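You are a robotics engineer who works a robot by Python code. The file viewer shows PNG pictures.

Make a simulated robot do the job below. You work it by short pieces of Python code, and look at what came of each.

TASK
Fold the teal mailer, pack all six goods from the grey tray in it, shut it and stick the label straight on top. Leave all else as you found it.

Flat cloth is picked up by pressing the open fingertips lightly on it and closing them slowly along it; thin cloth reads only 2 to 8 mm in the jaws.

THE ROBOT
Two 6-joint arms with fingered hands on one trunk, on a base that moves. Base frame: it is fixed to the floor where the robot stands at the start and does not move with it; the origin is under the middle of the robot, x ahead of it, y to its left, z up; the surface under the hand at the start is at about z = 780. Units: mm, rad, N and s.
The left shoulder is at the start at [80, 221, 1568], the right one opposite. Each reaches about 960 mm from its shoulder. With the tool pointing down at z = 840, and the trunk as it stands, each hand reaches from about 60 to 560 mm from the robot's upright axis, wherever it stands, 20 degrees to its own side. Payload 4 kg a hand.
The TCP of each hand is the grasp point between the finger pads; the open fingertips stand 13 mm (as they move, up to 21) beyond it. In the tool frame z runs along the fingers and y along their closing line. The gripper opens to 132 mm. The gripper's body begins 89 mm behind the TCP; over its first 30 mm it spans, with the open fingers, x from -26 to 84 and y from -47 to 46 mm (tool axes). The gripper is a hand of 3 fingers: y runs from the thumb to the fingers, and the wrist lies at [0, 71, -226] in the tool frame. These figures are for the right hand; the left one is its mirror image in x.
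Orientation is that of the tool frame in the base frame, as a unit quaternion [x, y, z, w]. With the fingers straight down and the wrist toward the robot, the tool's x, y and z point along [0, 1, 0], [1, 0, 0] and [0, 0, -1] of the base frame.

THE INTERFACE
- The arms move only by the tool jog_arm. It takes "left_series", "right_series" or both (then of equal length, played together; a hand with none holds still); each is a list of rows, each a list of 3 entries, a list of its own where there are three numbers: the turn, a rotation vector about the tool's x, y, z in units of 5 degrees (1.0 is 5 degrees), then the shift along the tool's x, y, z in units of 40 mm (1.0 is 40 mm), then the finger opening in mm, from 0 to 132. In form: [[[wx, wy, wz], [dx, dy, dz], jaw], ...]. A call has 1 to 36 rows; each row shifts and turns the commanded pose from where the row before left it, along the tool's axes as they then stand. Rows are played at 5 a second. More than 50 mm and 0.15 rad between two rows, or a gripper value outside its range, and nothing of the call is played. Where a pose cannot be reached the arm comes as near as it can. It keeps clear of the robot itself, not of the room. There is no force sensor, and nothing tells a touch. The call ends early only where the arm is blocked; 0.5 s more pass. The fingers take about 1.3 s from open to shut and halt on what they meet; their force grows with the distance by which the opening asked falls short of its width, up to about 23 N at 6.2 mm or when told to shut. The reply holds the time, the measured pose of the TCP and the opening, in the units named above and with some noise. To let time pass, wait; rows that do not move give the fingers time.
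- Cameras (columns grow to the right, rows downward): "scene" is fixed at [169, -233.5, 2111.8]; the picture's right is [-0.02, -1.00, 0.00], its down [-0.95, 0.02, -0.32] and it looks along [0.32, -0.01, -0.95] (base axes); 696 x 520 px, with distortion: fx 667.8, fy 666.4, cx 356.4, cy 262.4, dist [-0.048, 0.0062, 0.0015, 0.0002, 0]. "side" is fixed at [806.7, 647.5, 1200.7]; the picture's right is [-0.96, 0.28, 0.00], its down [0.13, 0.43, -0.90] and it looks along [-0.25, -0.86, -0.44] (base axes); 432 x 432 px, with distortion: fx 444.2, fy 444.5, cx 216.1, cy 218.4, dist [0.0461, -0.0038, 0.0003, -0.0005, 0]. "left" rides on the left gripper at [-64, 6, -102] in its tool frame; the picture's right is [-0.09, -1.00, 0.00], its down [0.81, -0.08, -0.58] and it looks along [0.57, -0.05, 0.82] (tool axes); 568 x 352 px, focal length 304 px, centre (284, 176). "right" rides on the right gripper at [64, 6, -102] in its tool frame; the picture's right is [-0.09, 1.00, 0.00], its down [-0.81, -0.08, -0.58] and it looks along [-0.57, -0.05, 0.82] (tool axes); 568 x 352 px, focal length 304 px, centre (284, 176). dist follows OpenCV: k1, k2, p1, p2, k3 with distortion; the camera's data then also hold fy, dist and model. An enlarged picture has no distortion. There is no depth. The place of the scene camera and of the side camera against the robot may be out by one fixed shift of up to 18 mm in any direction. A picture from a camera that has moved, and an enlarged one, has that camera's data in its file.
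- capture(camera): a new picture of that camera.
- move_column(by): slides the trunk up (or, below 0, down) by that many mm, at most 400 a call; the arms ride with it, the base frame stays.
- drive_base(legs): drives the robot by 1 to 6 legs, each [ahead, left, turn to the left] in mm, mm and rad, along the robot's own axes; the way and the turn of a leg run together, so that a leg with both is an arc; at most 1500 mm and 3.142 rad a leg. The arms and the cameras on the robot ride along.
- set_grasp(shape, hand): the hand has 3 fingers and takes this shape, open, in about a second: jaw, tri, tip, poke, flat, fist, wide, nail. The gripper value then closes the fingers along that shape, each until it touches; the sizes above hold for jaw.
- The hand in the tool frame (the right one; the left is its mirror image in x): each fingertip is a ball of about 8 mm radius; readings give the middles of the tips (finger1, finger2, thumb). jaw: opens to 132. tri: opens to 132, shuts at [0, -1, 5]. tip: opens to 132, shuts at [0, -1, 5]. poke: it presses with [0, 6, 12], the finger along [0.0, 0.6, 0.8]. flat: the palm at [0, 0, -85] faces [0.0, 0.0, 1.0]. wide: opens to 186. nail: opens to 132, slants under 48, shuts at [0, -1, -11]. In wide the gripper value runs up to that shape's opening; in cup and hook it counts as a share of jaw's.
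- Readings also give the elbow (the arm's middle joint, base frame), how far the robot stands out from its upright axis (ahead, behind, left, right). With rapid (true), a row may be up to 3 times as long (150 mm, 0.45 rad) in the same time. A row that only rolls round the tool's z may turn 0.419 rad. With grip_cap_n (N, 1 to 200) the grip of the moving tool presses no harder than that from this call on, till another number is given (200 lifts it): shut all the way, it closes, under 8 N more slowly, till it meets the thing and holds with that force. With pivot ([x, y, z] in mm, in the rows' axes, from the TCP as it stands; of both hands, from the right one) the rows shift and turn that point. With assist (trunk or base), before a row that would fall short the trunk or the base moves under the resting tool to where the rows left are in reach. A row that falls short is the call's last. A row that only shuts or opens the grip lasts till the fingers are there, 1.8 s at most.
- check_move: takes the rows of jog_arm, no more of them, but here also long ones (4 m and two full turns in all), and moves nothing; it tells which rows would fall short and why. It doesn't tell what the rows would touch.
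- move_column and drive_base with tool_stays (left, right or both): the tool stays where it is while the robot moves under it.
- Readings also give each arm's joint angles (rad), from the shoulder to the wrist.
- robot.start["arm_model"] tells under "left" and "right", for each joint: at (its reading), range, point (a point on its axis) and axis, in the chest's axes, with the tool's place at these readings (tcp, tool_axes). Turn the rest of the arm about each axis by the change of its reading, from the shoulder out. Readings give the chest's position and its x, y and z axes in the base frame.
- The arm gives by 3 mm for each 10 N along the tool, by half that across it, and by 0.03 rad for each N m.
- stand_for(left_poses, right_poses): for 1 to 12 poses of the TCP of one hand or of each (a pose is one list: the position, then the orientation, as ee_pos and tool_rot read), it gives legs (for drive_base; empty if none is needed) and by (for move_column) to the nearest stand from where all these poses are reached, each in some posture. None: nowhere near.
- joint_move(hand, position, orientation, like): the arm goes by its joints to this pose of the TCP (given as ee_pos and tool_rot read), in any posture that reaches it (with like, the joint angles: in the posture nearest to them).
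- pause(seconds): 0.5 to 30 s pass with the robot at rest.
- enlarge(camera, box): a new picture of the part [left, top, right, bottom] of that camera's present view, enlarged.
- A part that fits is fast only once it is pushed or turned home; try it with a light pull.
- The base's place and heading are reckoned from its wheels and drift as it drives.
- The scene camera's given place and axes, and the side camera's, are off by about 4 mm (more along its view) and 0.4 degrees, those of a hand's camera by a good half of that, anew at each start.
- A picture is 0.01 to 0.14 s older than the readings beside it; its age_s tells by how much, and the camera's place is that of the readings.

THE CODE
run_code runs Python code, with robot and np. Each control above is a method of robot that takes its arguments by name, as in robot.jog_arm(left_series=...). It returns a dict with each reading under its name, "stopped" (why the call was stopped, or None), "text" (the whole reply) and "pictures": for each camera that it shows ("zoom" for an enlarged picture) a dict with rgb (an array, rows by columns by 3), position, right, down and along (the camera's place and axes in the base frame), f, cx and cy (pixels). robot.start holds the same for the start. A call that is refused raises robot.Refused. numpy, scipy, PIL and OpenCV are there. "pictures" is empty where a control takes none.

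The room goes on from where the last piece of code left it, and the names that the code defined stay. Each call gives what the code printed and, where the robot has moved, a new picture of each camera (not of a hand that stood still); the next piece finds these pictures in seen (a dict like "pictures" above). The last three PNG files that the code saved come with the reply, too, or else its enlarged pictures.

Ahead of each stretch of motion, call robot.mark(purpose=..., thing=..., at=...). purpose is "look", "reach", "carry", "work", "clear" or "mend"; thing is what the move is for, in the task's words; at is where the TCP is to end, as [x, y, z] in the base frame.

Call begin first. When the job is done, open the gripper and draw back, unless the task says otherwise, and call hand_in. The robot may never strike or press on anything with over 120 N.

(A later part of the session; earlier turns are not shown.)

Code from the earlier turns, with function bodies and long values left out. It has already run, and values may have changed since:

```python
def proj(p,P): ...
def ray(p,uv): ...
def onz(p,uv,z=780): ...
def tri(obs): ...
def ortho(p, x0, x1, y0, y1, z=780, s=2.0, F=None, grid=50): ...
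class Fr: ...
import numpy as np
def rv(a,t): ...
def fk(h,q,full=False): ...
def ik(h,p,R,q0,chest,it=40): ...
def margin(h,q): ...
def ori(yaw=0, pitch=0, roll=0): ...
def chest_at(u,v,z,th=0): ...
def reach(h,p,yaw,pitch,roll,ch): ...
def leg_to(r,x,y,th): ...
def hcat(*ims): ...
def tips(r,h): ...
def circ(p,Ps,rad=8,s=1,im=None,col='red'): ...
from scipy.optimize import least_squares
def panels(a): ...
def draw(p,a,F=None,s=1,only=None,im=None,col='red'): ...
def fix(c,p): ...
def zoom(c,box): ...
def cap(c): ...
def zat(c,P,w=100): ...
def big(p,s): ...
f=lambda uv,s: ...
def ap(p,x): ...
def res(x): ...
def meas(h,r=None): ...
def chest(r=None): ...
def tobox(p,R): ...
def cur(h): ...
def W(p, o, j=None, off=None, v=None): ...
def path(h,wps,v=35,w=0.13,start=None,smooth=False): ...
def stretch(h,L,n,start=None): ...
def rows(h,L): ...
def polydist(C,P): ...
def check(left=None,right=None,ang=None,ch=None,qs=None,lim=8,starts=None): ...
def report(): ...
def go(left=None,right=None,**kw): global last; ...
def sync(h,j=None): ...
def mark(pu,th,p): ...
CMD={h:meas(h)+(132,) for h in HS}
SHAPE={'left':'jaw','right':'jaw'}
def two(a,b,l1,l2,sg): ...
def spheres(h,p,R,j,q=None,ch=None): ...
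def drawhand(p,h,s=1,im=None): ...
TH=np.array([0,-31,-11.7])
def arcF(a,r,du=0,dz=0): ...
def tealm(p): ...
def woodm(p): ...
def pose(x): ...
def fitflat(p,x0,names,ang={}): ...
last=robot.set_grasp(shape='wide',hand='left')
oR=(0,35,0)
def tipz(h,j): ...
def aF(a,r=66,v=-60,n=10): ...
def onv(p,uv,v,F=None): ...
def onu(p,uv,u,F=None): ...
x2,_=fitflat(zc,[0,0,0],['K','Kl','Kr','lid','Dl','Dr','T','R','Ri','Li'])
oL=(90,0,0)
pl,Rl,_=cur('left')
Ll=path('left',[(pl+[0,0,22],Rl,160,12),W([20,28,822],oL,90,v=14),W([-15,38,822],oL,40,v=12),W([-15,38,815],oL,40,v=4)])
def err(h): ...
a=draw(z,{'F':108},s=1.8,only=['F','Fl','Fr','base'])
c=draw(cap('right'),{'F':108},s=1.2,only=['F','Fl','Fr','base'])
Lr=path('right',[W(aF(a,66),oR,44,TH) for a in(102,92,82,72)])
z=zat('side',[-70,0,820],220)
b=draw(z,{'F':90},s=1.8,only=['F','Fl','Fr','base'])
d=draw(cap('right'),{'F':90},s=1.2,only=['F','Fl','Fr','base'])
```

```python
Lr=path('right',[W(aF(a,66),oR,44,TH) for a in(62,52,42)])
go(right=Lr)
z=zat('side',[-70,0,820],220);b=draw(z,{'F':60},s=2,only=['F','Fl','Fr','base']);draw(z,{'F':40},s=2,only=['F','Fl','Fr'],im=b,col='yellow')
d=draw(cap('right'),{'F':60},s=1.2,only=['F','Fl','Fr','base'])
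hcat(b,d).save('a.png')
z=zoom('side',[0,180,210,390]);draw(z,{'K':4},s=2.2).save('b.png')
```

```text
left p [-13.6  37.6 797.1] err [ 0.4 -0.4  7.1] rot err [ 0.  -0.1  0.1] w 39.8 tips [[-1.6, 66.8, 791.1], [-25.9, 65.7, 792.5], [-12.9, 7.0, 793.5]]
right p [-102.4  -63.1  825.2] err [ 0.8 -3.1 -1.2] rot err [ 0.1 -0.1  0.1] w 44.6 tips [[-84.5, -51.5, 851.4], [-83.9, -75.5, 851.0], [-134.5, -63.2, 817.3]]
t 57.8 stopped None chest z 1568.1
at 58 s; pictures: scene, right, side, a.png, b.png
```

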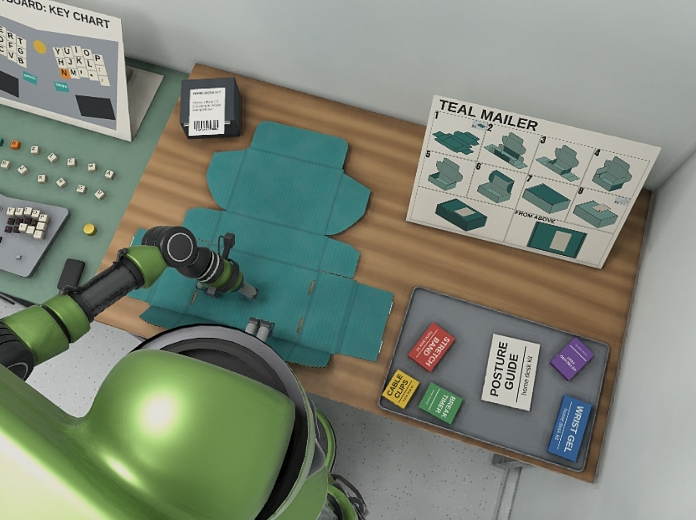

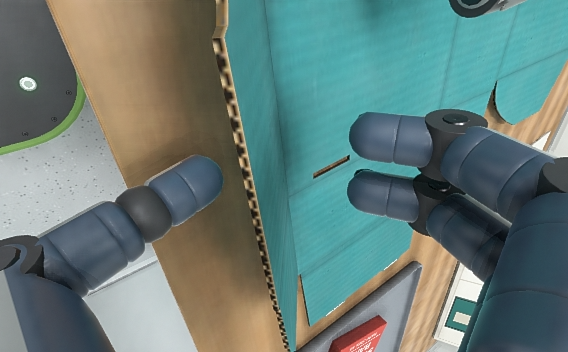

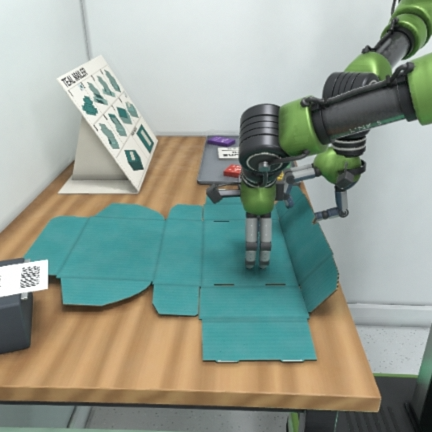

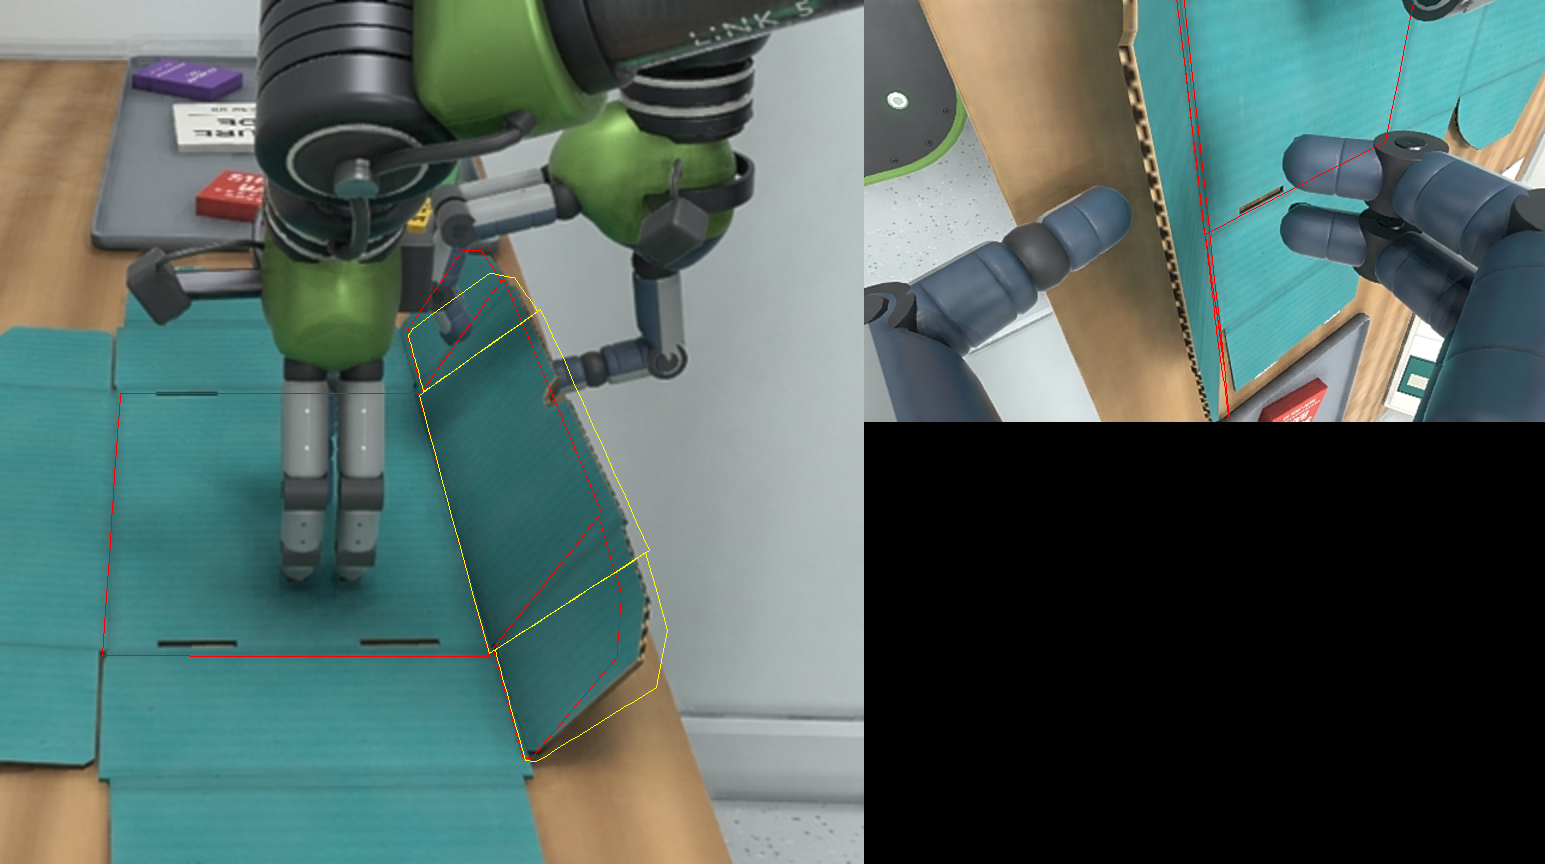

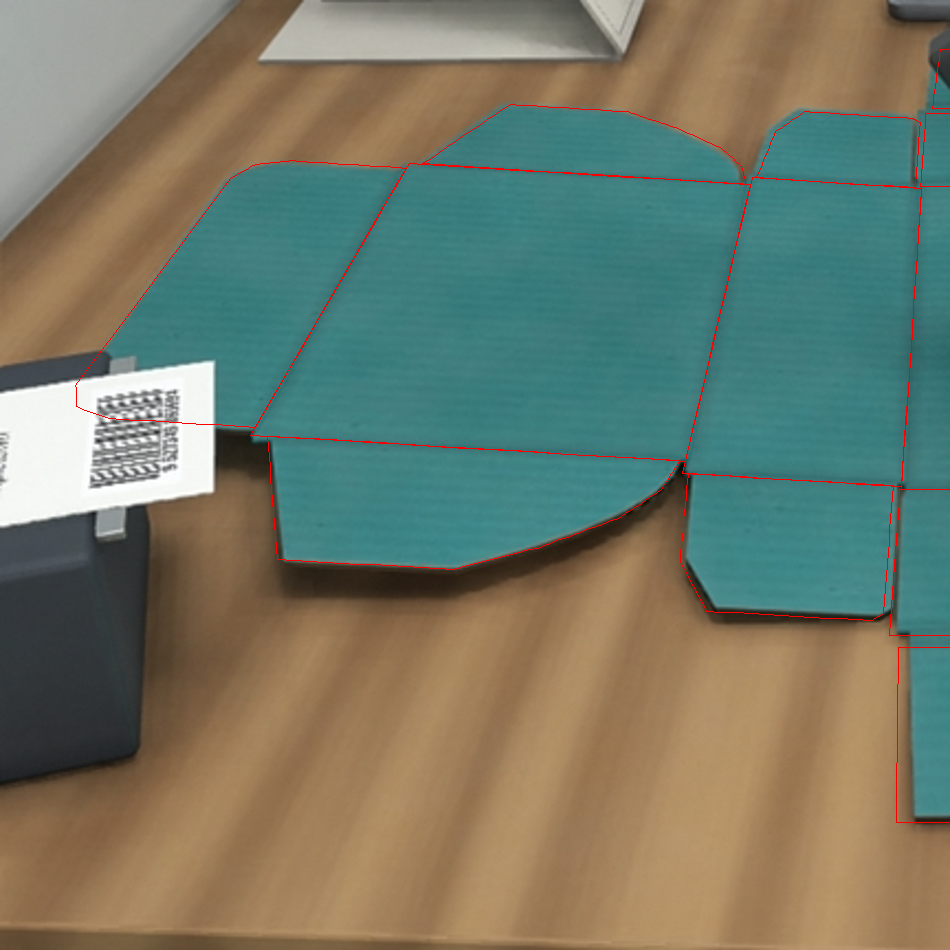

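```python
def angF(p,uv,v): 
    P=onv(p,uv,v);return np.degrees(np.arctan2(P[2]-782,-79.5-P[0])),np.hypot(P[2]-782,-79.5-P[0])
p1=cap('right');z1=zat('side',[-120,150,820],70)
last=robot.pause(seconds=8)
p2=cap('right');z2=zat('side',[-120,150,820],70)
hcat(p1['rgb'],p2['rgb']).save('a.png');hcat(draw(z1,{'F':52},s=1.5),draw(z2,{'F':52},s=1.5)).save('b.png')
```

```text
at 66 s; pictures: scene, side, a.png, b.png
```

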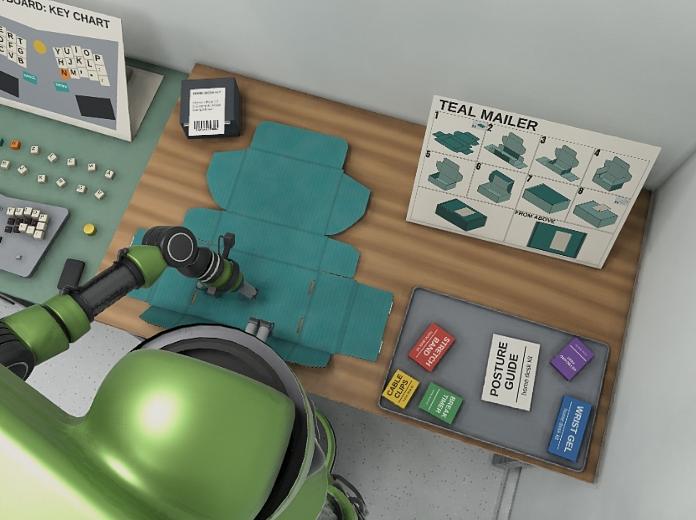

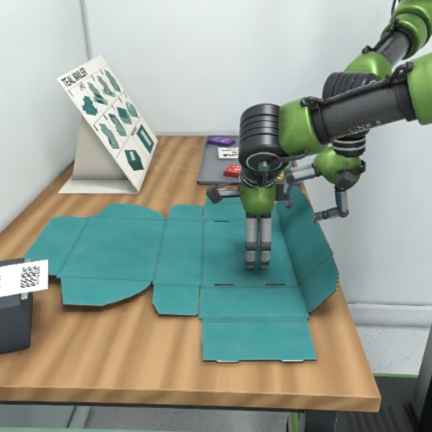

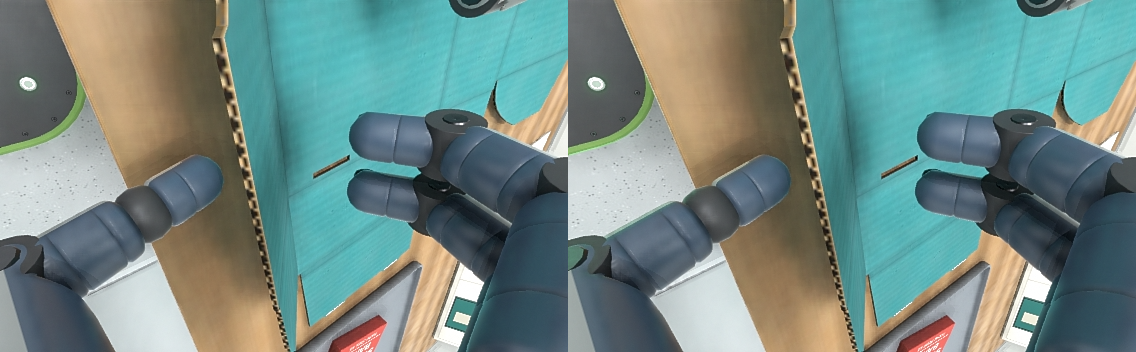

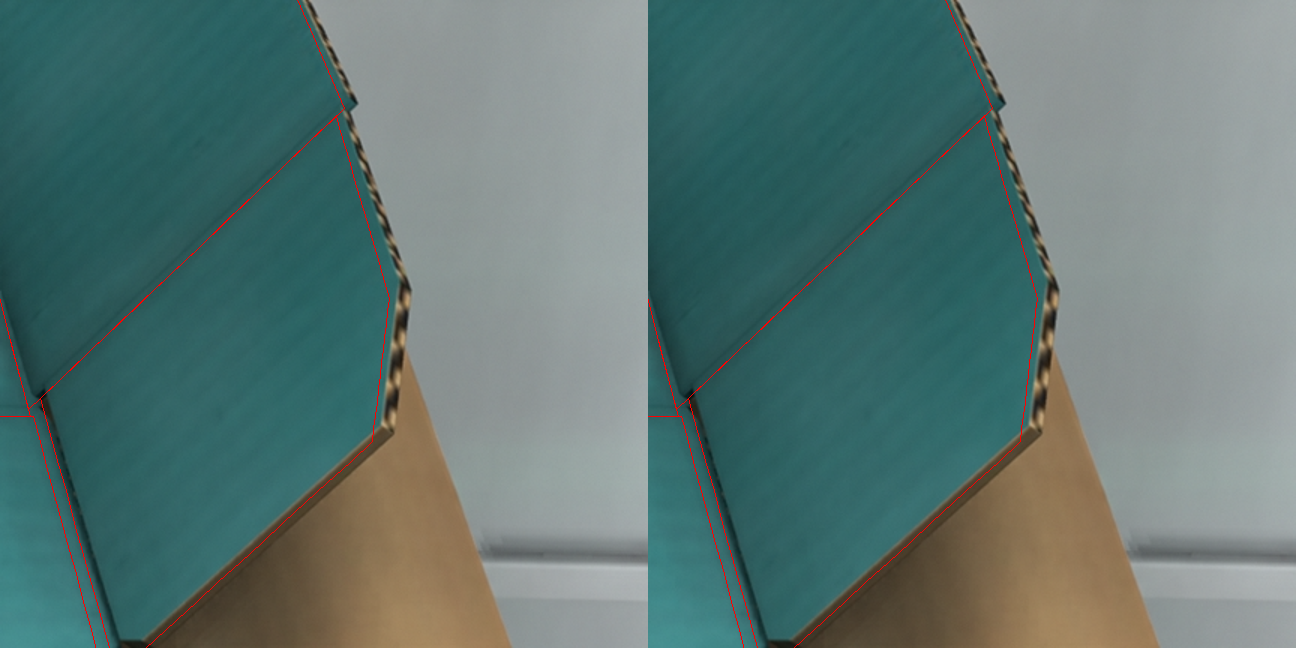

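```python
mark('work','front wall of the teal mailer',W(aF(150),(0,18,0),44,TH)[0])
Ll=path('left',[W([-8,40,806],oL,40,v=10),W([22,52,806],oL,40,v=18),W([24,53,797],oL,40,v=9),W([24,53,790],oL,40,v=4)])
go(Ll)
def pF(a): return (0,float(np.interp(a,[100,150],[35,18])),0)
Lr=path('right',[W(aF(a,66,-64),pF(a),44,TH) for a in(54,67,80,93,105,115,124,132)])
Lr2=path('right',[W(aF(a,66,-64),pF(a),44,TH) for a in(139,145,150,152)],start=Lr[-1])
check(None,Lr+Lr2,None)
go(right=Lr)
z=zat('side',[-50,0,820],220);draw(z,{'F':130},s=2,only=['F','Fl','Fr','base']).save('a.png')
```

```text
left p [ 23.   52.2 796.9] err [-1.  -0.8  6.9] rot err [ 0.  -0.1  0.2] w 40.8 tips [[35.3, 80.1, 792.2], [11.0, 80.5, 791.6], [23.3, 22.4, 793.4]]
right p [-102.4  -63.1  825.2] err [ 0.8 -3.1 -1.2] rot err [ 0.3 -0.2  0.3] w 44.7 tips [[-84.6, -51.5, 851.5], [-83.9, -75.5, 851.0], [-134.5, -63.3, 817.3]]
t 67.8 stopped None chest z 1568.3
rows 12 margins {'left': (np.float64(0.97), 'j6', 0), 'right': (np.float64(0.38), 'j6', 10)} max dq {'left': np.float64(0.06), 'right': np.float64(0.06)}
   hands ((5.0), 'palm', 'cam', 11)
left p [ 24.6  53.1 797.1] err [0.6 0.1 7.1] rot err [ 0.3 -0.2  0.4] w 39.9 tips [[36.8, 81.1, 792.6], [11.8, 80.1, 792.2], [25.0, 23.3, 793.5]]
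right p [-10.9 -68.  840.1] err [-1.3 -4.   0.9] rot err [-0.1 -0.1 -0.1] w 43.2 tips [[11.6, -56.3, 862.4], [12.1, -80.3, 862.0], [-43.9, -68.3, 839.1]]
t 69.9 stopped None chest z 1568.1
at 70 s; pictures: scene, right, left, side, a.png
```

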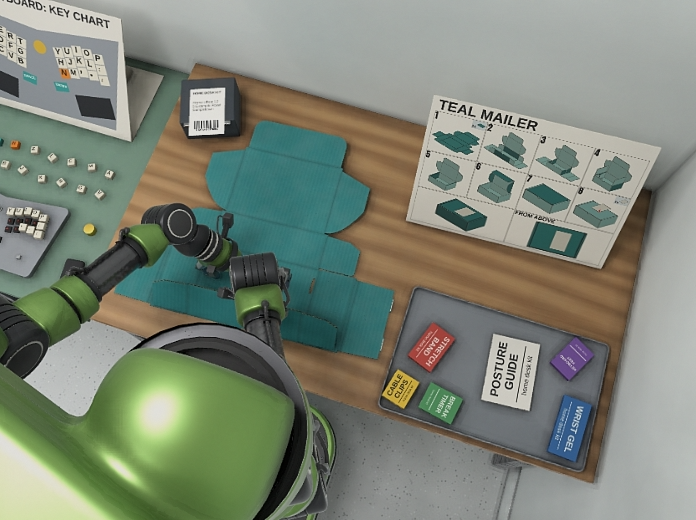

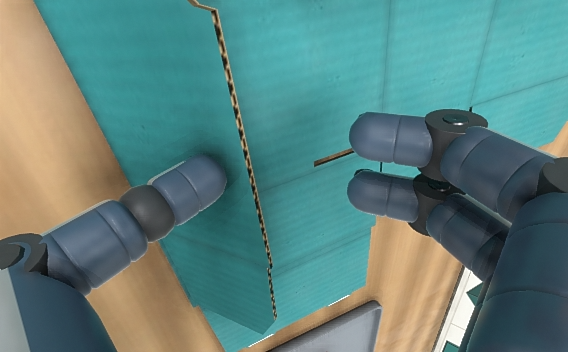

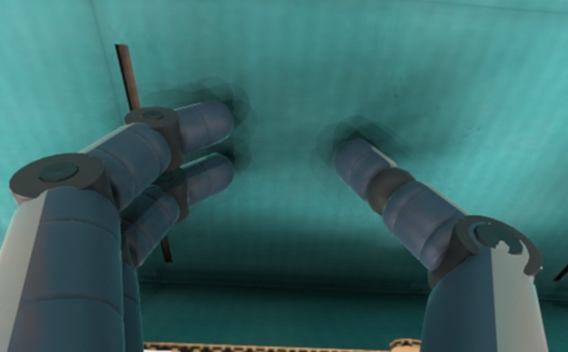

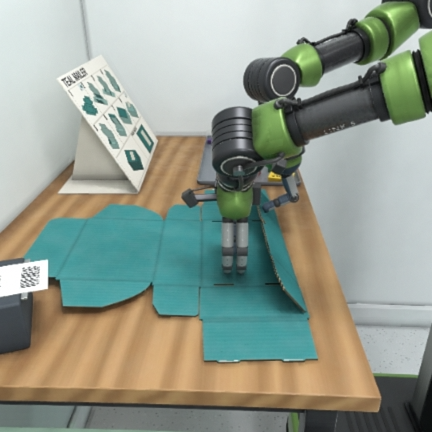

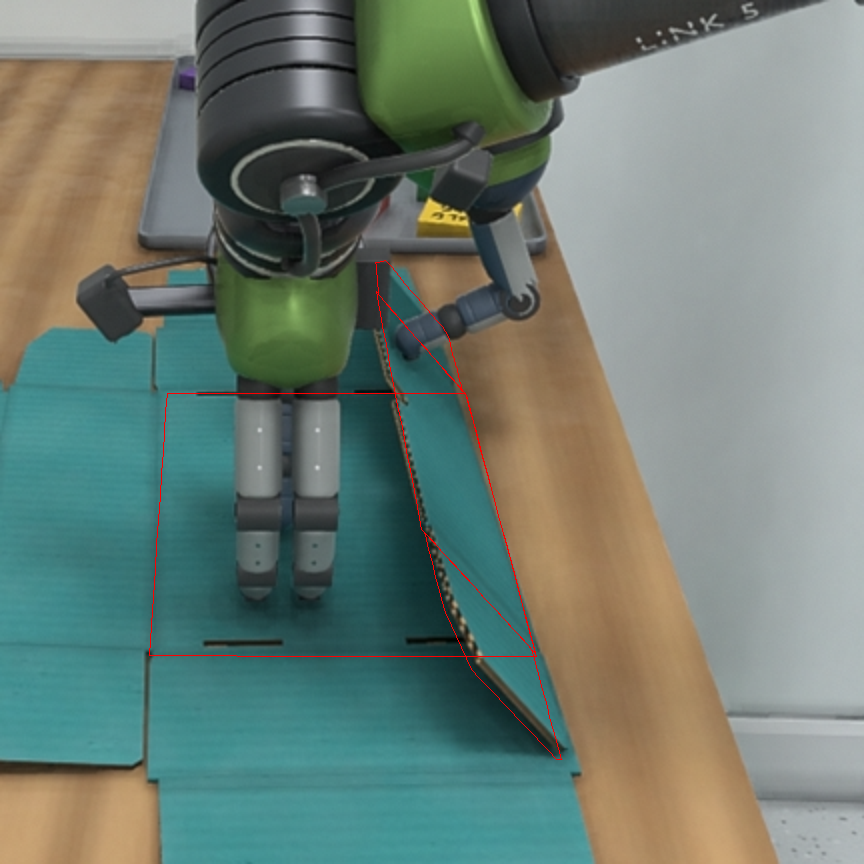

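```python
Lr=path('right',[W(aF(a,66,v),(0,pt,0),44,TH) for a,v,pt in((139,-67,23),(145,-70,22),(150,-72,22),(152,-72,22))])
check(None,Lr,None)
go(right=Lr)
z=zat('side',[-50,0,820],220);a=draw(z,{'F':150},s=1.8,only=['F','Fl','Fr','base'])
Lr=path('right',[W(aF(a,66,-72),(0,pt,0),44,TH) for a,pt in((143,22),(130,23),(116,25),(102,28),(88,31),(75,34),(66,35))])
go(right=Lr)
z=zat('side',[-50,0,820],220);b=draw(z,{'F':90},s=1.8,only=['F','Fl','Fr','base']);draw(z,{'F':75},s=1.8,only=['F','Fl'],im=b,col='yellow')
hcat(a,b).save('a.png')
```

```text
rows 4 margins {'left': (np.float64(0.97), 'j6', 0), 'right': (np.float64(0.42), 'j6', 1)} max dq {'left': np.float64(0.06), 'right': np.float64(0.06)}
   hands ((15.3), 'palm', 'cam', 3)
left p [ 26.4  52.6 797. ] err [ 2.4 -0.4  7. ] rot err [-0.4 -0.4  0.3] w 40.6 tips [[38.6, 78.9, 791.9], [13.7, 79.6, 791.7], [26.8, 22.3, 793.3]]
right p [  4.8 -72.8 828.7] err [-2.4 -0.8  6.6] rot err [ 0.6  0.5 -0. ] w 44.3 tips [[28.3, -61.4, 850.0], [28.8, -85.4, 849.3], [-27.7, -72.3, 831.0]]
t 71.4 stopped None chest z 1568.7
left p [ 24.7  51.8 797.1] err [ 0.7 -1.2  7.1] rot err [ 0.  -0.2  0.3] w 40.6 tips [[36.9, 80.6, 792.4], [12.8, 79.8, 791.2], [24.3, 23.0, 793.5]]
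right p [-81.2 -75.5 844.8] err [ 2.2 -3.5 -1.1] rot err [0.2 0.  0.1] w 44.3 tips [[-63.2, -63.8, 871.0], [-62.6, -87.8, 870.5], [-113.4, -75.6, 836.6]]
t 73.8 stopped None chest z 1568.3
at 74 s; pictures: scene, right, side, a.png
```

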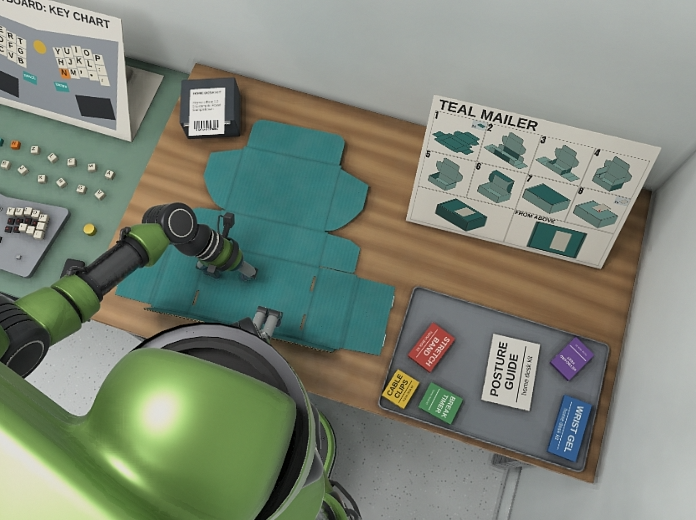

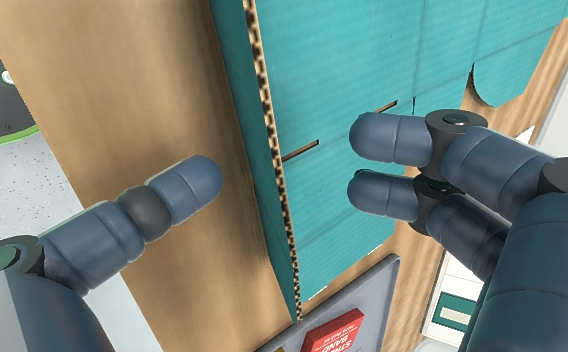

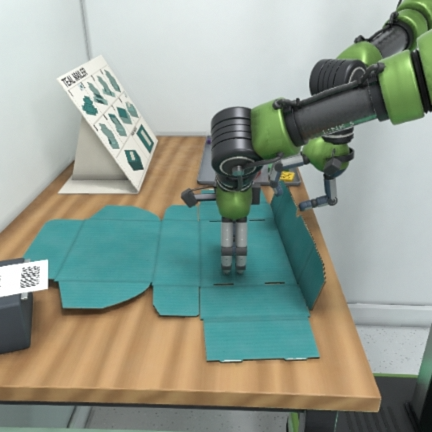

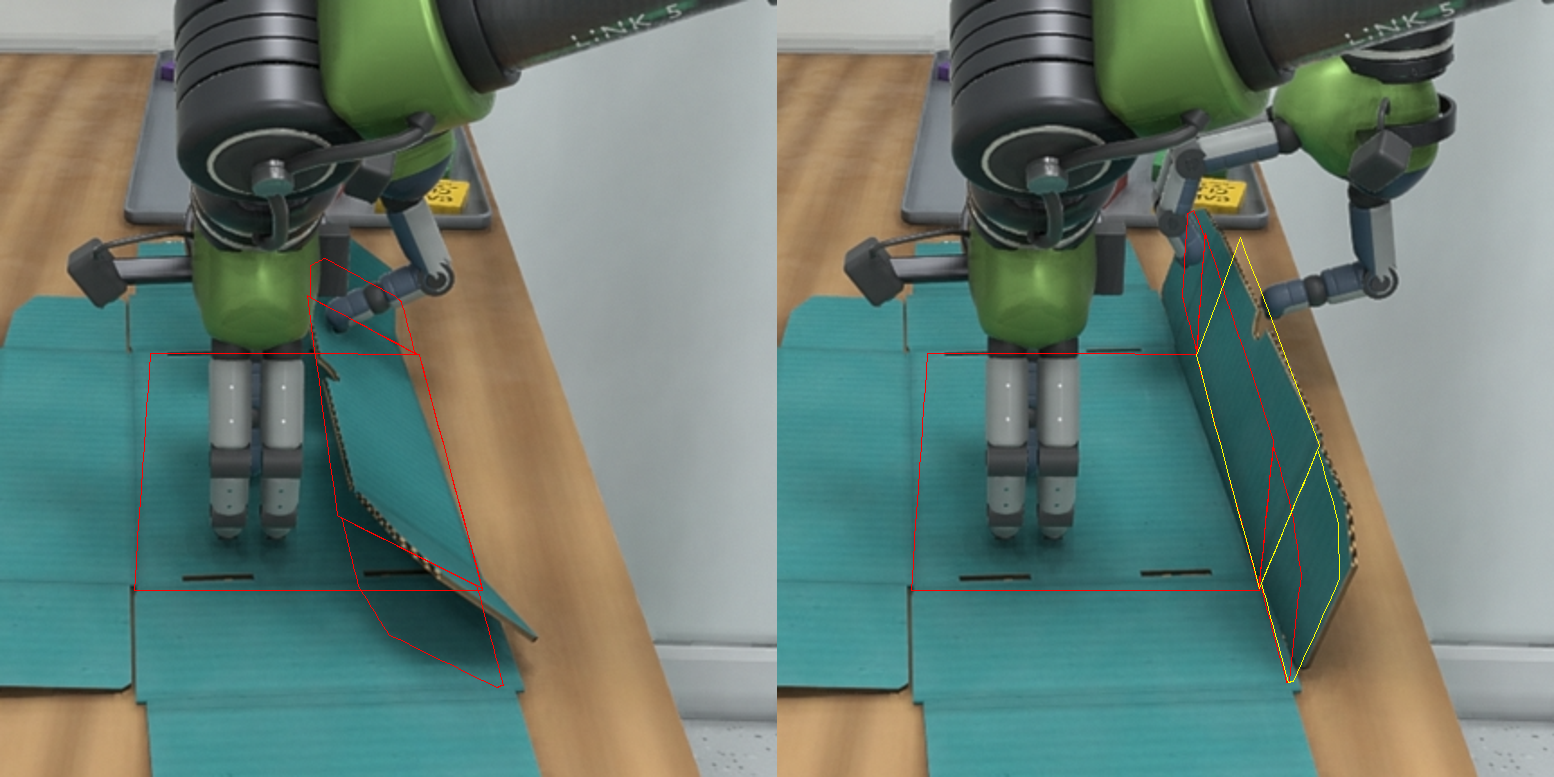

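```python
A={'F':73,'K':4}
zc=zoom('scene',[100,100,420,400]);x2,_=fitflat(zc,[3,0,2.5],['Kr','R','Ri','Li','Kl','lid','T','Dl','Dr'],A);print(x2,_)
B=pose(x2)
draw(zc,A,s=1.5).save('a.png')
z=zoom('side',[130,150,380,400]);draw(z,A,s=2.4).save('b.png')
draw(cap('right'),A,s=1.5).save('c.png')
report()
```

```text
[ 4.95 -4.07  2.8 ] -0.17009722177663789
left p [ 22.4  54.8 797.1] err [ 0.6 -1.3  7.1] rot err [ 0.  -0.2  0.3] w 40.6 tips [[36.1, 83.0, 792.4], [11.9, 83.4, 791.2], [20.6, 26.1, 793.5]]
right p [-89.5 -67.1 844.8] err [ 2.  -3.6 -1.1] rot err [0.2 0.  0.1] w 44.3 tips [[-71.0, -56.4, 871.0], [-71.5, -80.4, 870.5], [-121.7, -65.6, 836.6]]
t 73.8 stopped None chest z 1568.3
at 74 s; pictures: a.png, b.png, c.png
```

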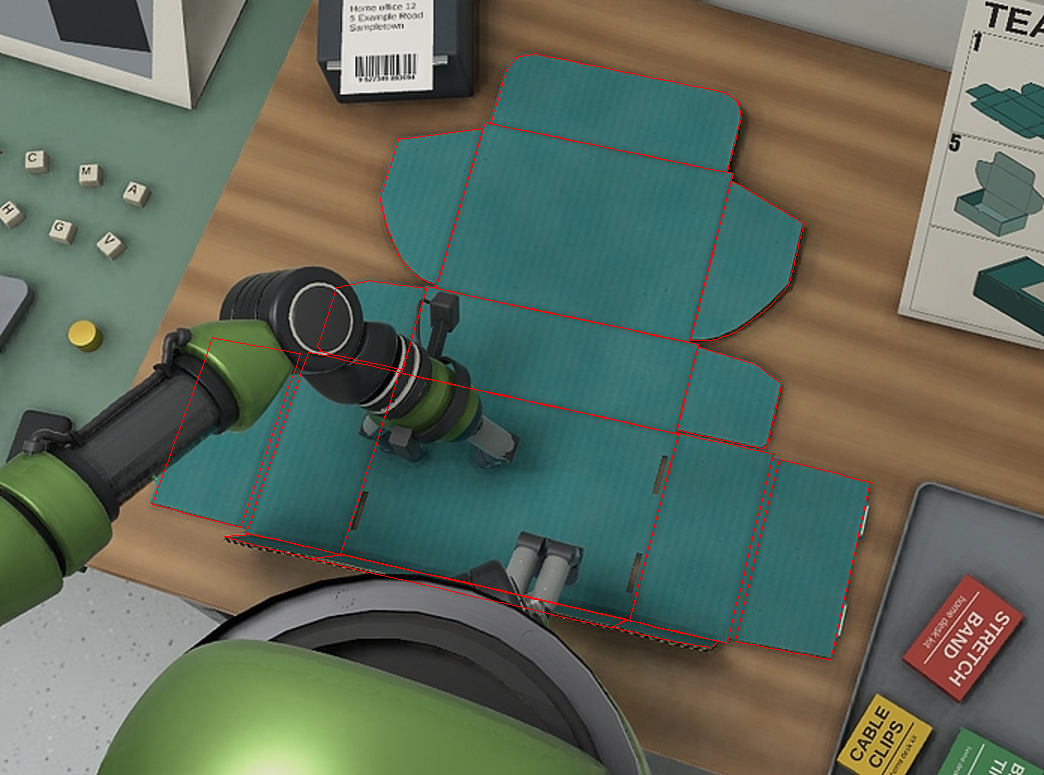

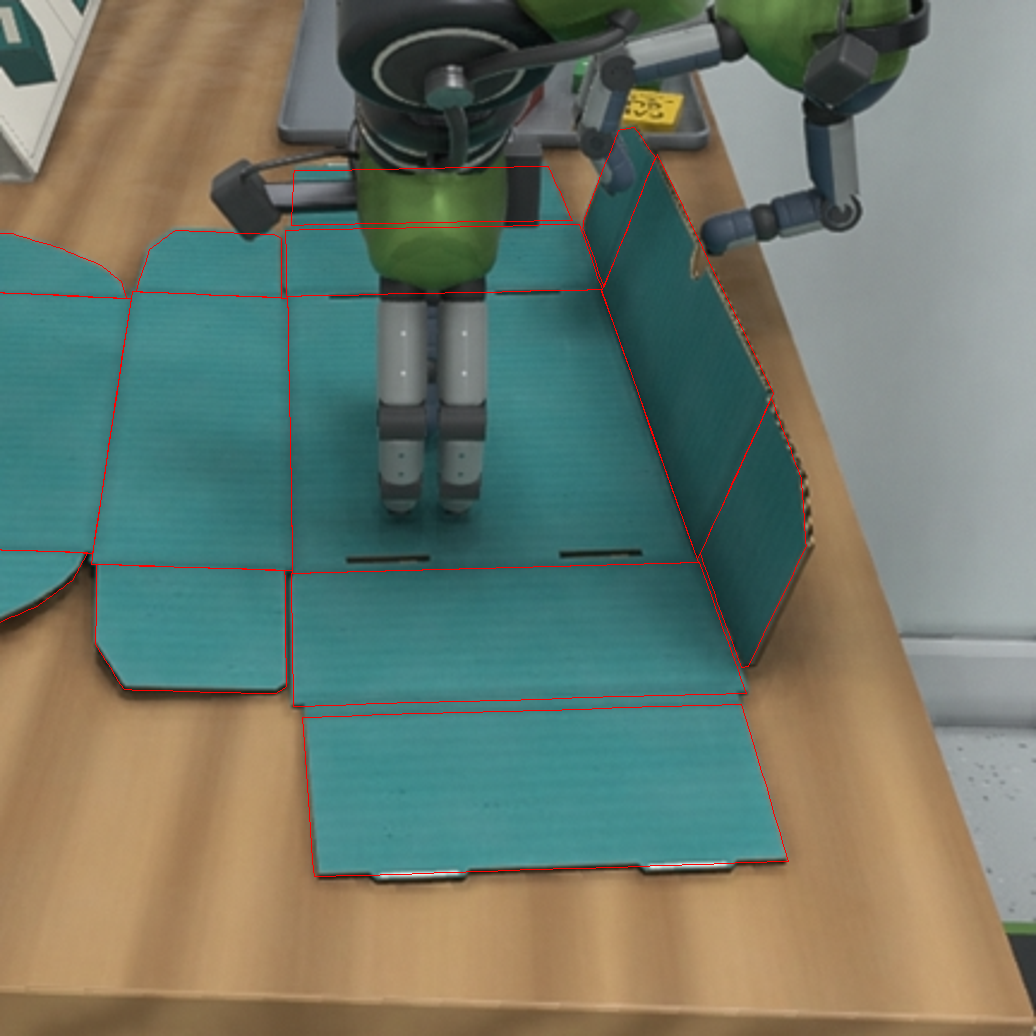

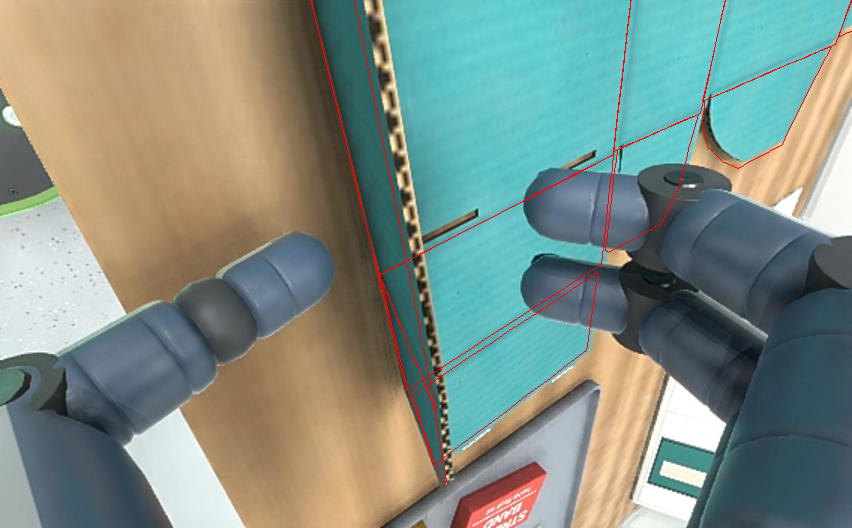

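```python
def earpt(wall,side,al,be,s,h,off=9.7):
    sg=-1 if wall=='F' else 1;a=np.radians(al);b=np.radians(be)
    d=np.array([sg*np.cos(a),0,np.sin(a)]);n=np.array([-sg*np.sin(a),0,np.cos(a)]);y=np.array([0,side,0.])
    e=np.cos(b)*y+np.sin(b)*n;m=-np.cos(b)*n+np.sin(b)*y
    return np.array([sg*79.5,side*117.5,782])+d*h+e*s+m*off
def F1(h,j): return np.array([12*(1 if h=='right' else -1),j/2+8,5.])
def THj(j): return np.array([0,-j/2-9,4.])
A={'F':75,'K':4}
p0,R0,_=cur('right')
pre=path('right',[(p0+[-8,-10,22],R0,44,22),W([-135,-155,885],(0,25,0),132,F1('right',132))],v=30)
SHAPE['right']='jaw'
seq=[(0,46,48,112,22,14),(15,52,48,112,22,9.7),(32,56,48,112,21,9.7),(50,58,48,112,20,9.7),(68,58,48,112,19,9.7),(86,58,48,108,18,9.7),(102,58,48,98,17,9.7),(116,58,48,84,16,9.7),(128,58,48,66,15,9.7),(138,58,48,52,15,9.7)]
w=[W(earpt('F',-1,77,be,s,h,off),(0,pt,0),j,F1('right',j)) for be,s,h,j,pt,off in seq]
L1=path('right',[W([-128,-162,850],(0,23,0),120,F1('right',120),v=20)]+w,start=pre[-1],v=22)
bs=[0]*(len(L1)-len(seq))+[s[0] for s in seq]
print(len(L1))
check(None,pre,A)
check(None,L1,lambda i:{'F':77,'K':4,'Fr':bs[i]})
for p,R,j in L1: print(p.round(),(p+R@THj(j)).round(),j)
SHAPE['right']='nail'
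```

```text
13
rows 7 margins {'left': (np.float64(0.98), 'j6', 6), 'right': (np.float64(0.44), 'j2', 6)} max dq {'left': np.float64(0.06), 'right': np.float64(0.15)}
   hands ((90.7), 'thd', 'f1tip', 0)
rows 13 margins {'left': (np.float64(0.98), 'j6', 12), 'right': (np.float64(0.29), 'j6', 12)} max dq {'left': np.float64(0.06), 'right': np.float64(0.54)}
   hands ((83.6), 'thd', 'f1d', 12); right/thtip/table (-10.7, 3); right/thd/table (-1.2, 3); right/f1tip/Fr (0.5, 4); right/f1d/Fr (-0.2, 8); right/f2tip/Fr (4.8, 3); right/f2d/Fr (6.5, 3); right/f1m/Fr (3.8, 9)
[-198. -170.  843.] [-263. -170.  810.] 126.0
[-193. -174.  828.] [-254. -174.  797.] 120.0
[-179. -175.  817.] [-239. -175.  788.] 116.0
[-165. -176.  806.] [-224. -176.  778.] 112.0
[-148. -182.  810.] [-206. -182.  782.] 112.0
[-131. -182.  815.] [-190. -182.  788.] 112.0
[-115. -174.  820.] [-175. -174.  794.] 112.0
[-104. -160.  824.] [-164. -160.  799.] 112.0
[ -95. -143.  827.] [-154. -143.  804.] 108.0
[ -89. -127.  830.] [-143. -127.  809.] 98.0
[ -85. -113.  832.] [-133. -113.  815.] 84.0
[ -81. -101.  835.] [-120. -101.  820.] 66.0
[-80. -93. 835.] [-112.  -93.  822.] 52.0
at 74 s; pictures: none, as the robot has not moved
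```

```python
mark('reach','right front ear of the teal mailer',pre[-1][0])
print(robot.check_move(right_series=rows('right',pre+L1))['text'][:300])
go(right=pre)
last=robot.set_grasp(shape='jaw',hand='right');SHAPE['right']='jaw'
mark('work','right front ear of the teal mailer',L1[-1][0])
go(right=L1)
AA={'F':75,'K':4,'Fr':138}
draw(cap('right'),AA,s=1.5,only=['F','Fr','base']).save('a.png')
hcat(draw(zat('side',[-80,-90,830],110),AA,s=1.6,only=['F','Fr']),draw(zat('scene',[-70,-110,830],110),AA,s=1.2,only=['F','Fr'])).save('b.png')
```

```text
every row is in reach
right fingertips at the last pose, as now bent (base frame): [[492.0, -88.0, 853.0], [487.0, -112.0, 853.0], [432.0, -86.0, 838.0]]
left p [ 22.4  55.  797.4] err [ 0.6 -1.1  7.4] rot err [ 0.2 -0.2  0.2] w 39.7 tips [[36.1, 83.2, 792.8], [11.9, 83.6, 791.6], [20.5, 26.3, 793.7]]
right p [-204.4 -168.5  856.9] err [-0.2 -1.5 -1.4] rot err [ 0.1 -0.2 -0.1] w 130.6 tips [[-136.1, -156.9, 883.9], [-137.1, -180.8, 883.2], [-271.0, -167.9, 820.9]]
t 75.9 stopped None chest z 1568.5
left p [ 22.4  54.9 797.3] err [ 0.6 -1.2  7.3] rot err [ 0.  -0.1  0.3] w 40.1 tips [[36.1, 83.1, 792.5], [11.9, 83.5, 791.4], [20.6, 26.1, 793.7]]
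right p [-79.1 -97.3 836.3] err [ 0.5 -4.4  1.1] rot err [ 0.2 -0.2  0.1] w 49.9 tips [[-46.1, -85.3, 840.6], [-46.9, -109.5, 838.4], [-111.1, -97.4, 822.8]]
t 79.9 stopped None chest z 1568.6
at 80 s; pictures: scene, right, side, a.png, b.png
```

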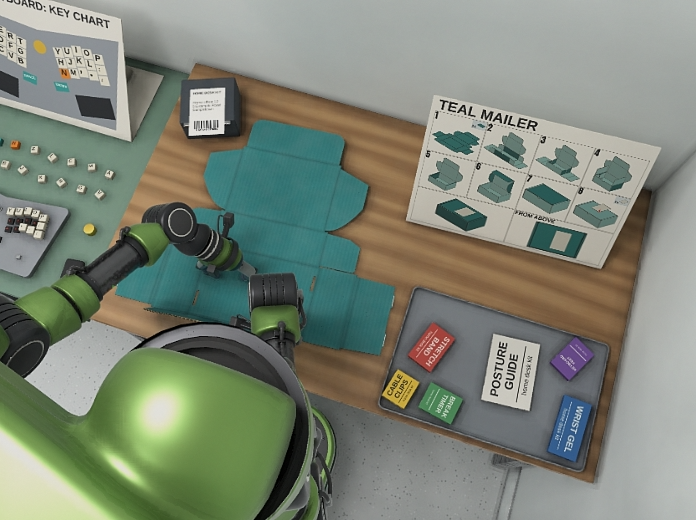

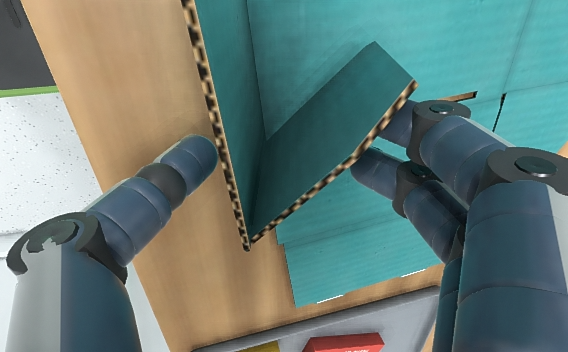

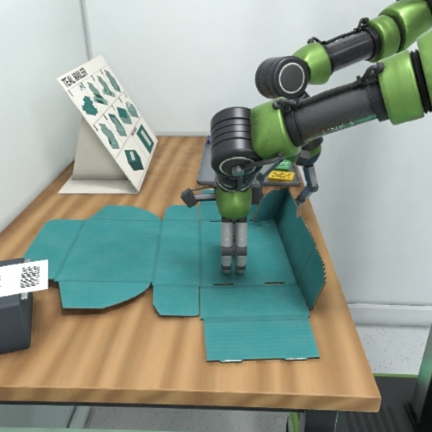

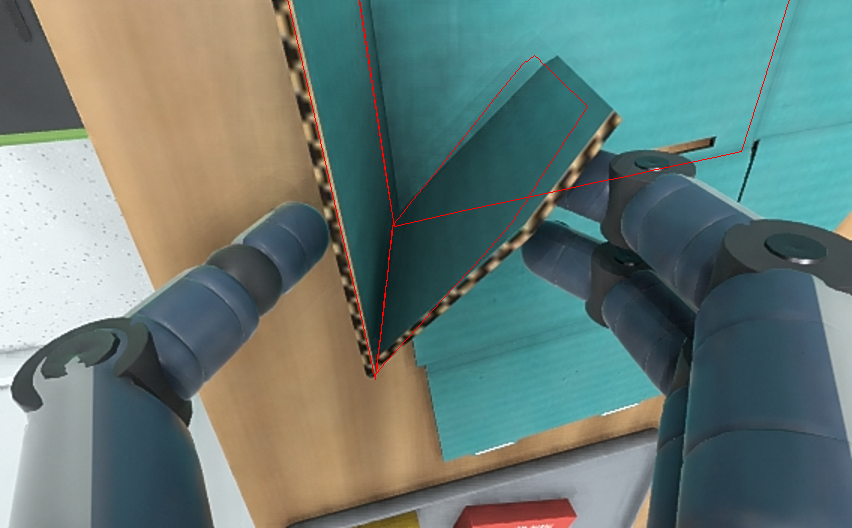

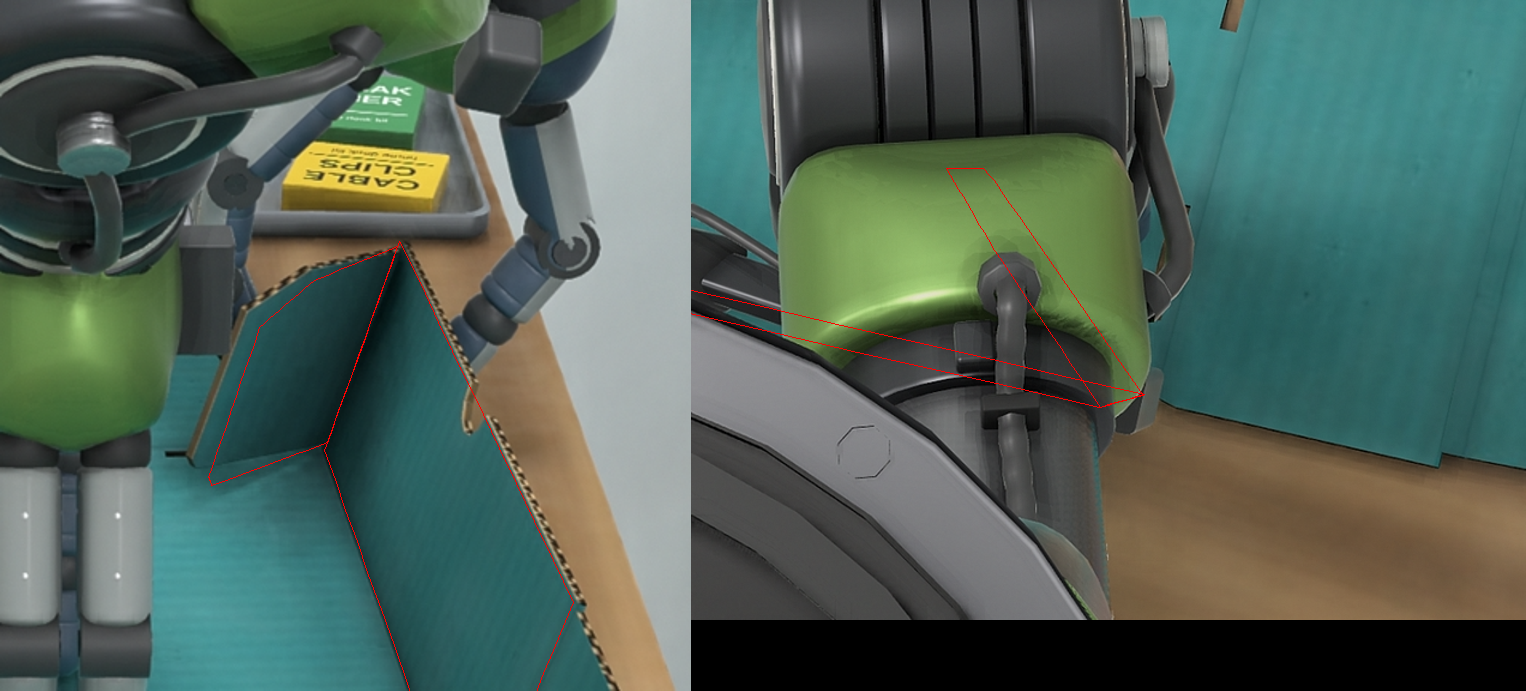

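```python
p,R,j=CMD['right'];CMD['right']=(p+B.R@np.array([0.7,-3.4,-1.2]),R,j)
Lr=path('right',[W([x,v,823],(0,15,0),j,THj(j)) for x,v,j in((-106,-90,42),(-103,-85,32),(-102.5,-81,23),(-102.5,-79,15),(-102.5,-78,9))])
go(right=Lr,grip_cap_n=5)
AA={'F':75,'K':4,'Fr':160}
draw(cap('right'),AA,s=1.5,only=['F','Fr','base']).save('a.png')
```

```text
left p [ 22.4  55.1 797.3] err [ 0.6 -1.   7.3] rot err [ 0.2 -0.2  0.3] w 40.2 tips [[36.0, 83.3, 792.7], [11.8, 83.7, 791.5], [20.5, 26.4, 793.6]]
right p [-90.7 -78.8 831.6] err [-0.2 -0.8  1.2] rot err [ 0.3 -0.2  0.1] w 28.7 tips [[-60.9, -66.6, 834.7], [-71.7, -90.9, 831.9], [-107.4, -78.5, 824.2]]
t 82.3 stopped None chest z 1568.6
at 82 s; pictures: scene, right, side, a.png
```

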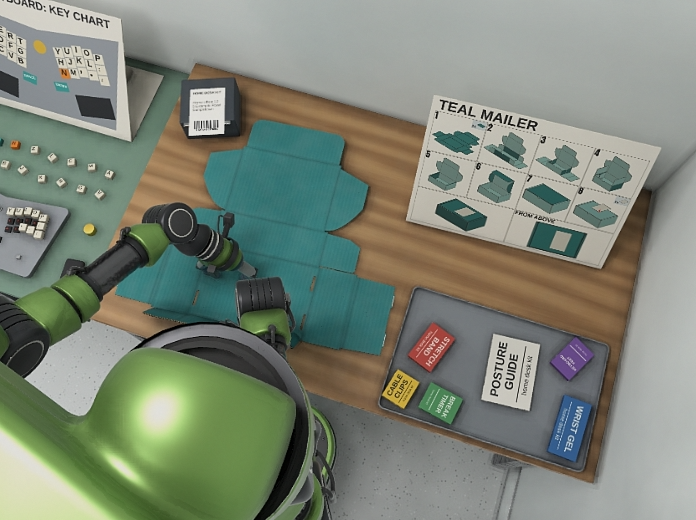

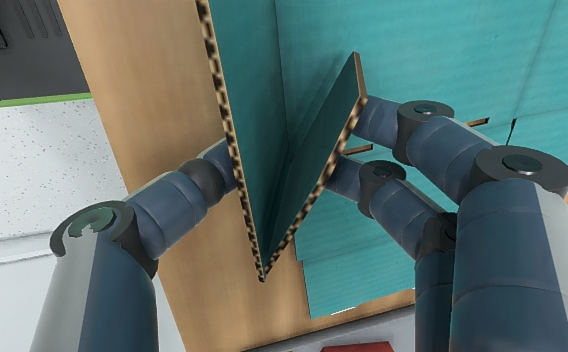

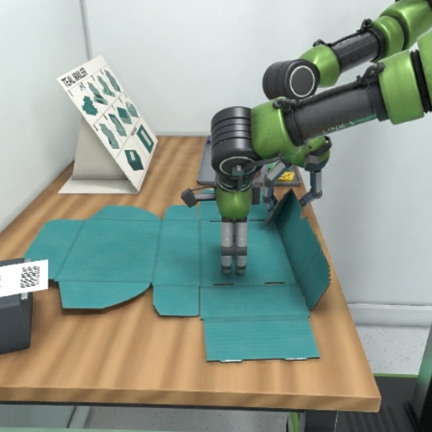

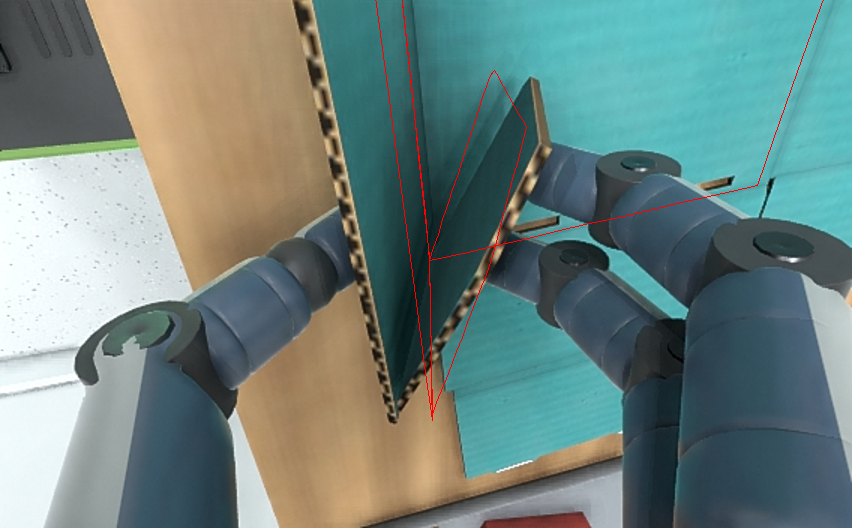

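```python
def fitang(obs,free,base):
    # obs: (picture, uv, panel, vertex index)
    def r(x):
        a=dict(base);a.update(zip(free,x));P=panels(a)
        return np.concatenate([(proj(p,B(P[k][i]))-uv)*((B(P[k][i])-p['position'])@p['along'])/p['f'] for p,uv,k,i in obs])
    s=least_squares(r,[base[k] for k in free]);print(dict(zip(free,s.x.round(1))),'res',s.fun.round(1));return dict(base,**dict(zip(free,s.x)))
p=cap('right')
fitang([(p,f((393,420),1.5),'F',1),(p,f((545,148),1.5),'Fr',3),(p,f((533,80),1.5),'Fr',2)],['F','Fr'],AA)
last=robot.pause(seconds=8);print(last['right_width'],last['right_fingertips'])
a=cap('right')
mark('clear','right front ear of the teal mailer',[-70,-135,880])
seq=[(135,58,48,56,15),(118,58,48,84,16),(100,58,50,100,17),(82,58,54,108,17),(66,58,62,108,17)]
Lr=path('right',[W(earpt('F',-1,75,be,s,h),(0,pt,0),j,F1('right',j)) for be,s,h,j,pt in seq])
go(right=Lr,grip_cap_n=200)
b=cap('right')
hcat(big(a,1.2),draw(b,{'F':75,'Fr':75},s=1.5,only=['F','Fr','base'])).save('a.png')
```

```text
{'F': np.float64(67.9), 'Fr': np.float64(151.1)} res [ 0.9  0.3 -0.3  1.5 -1.6  2.2]
17.9 [[13.3, 21.0, 3.1], [-12.5, 13.0, 4.5], [0.4, -12.9, 3.0]]
left p [ 22.4  54.9 797.3] err [ 0.6 -1.2  7.3] rot err [-0.1 -0.1  0.3] w 40.1 tips [[36.1, 83.1, 792.5], [11.9, 83.5, 791.3], [20.6, 26.1, 793.7]]
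right p [-109.2 -159.9  843.3] err [-0.3  2.1  2.1] rot err [ 0.4 -0.2  0.2] w 106.9 tips [[-46.5, -148.2, 857.0], [-49.2, -171.1, 856.8], [-167.0, -160.5, 821.4]]
t 91.9 stopped None chest z 1568.6
at 92 s; pictures: scene, right, side, a.png
```

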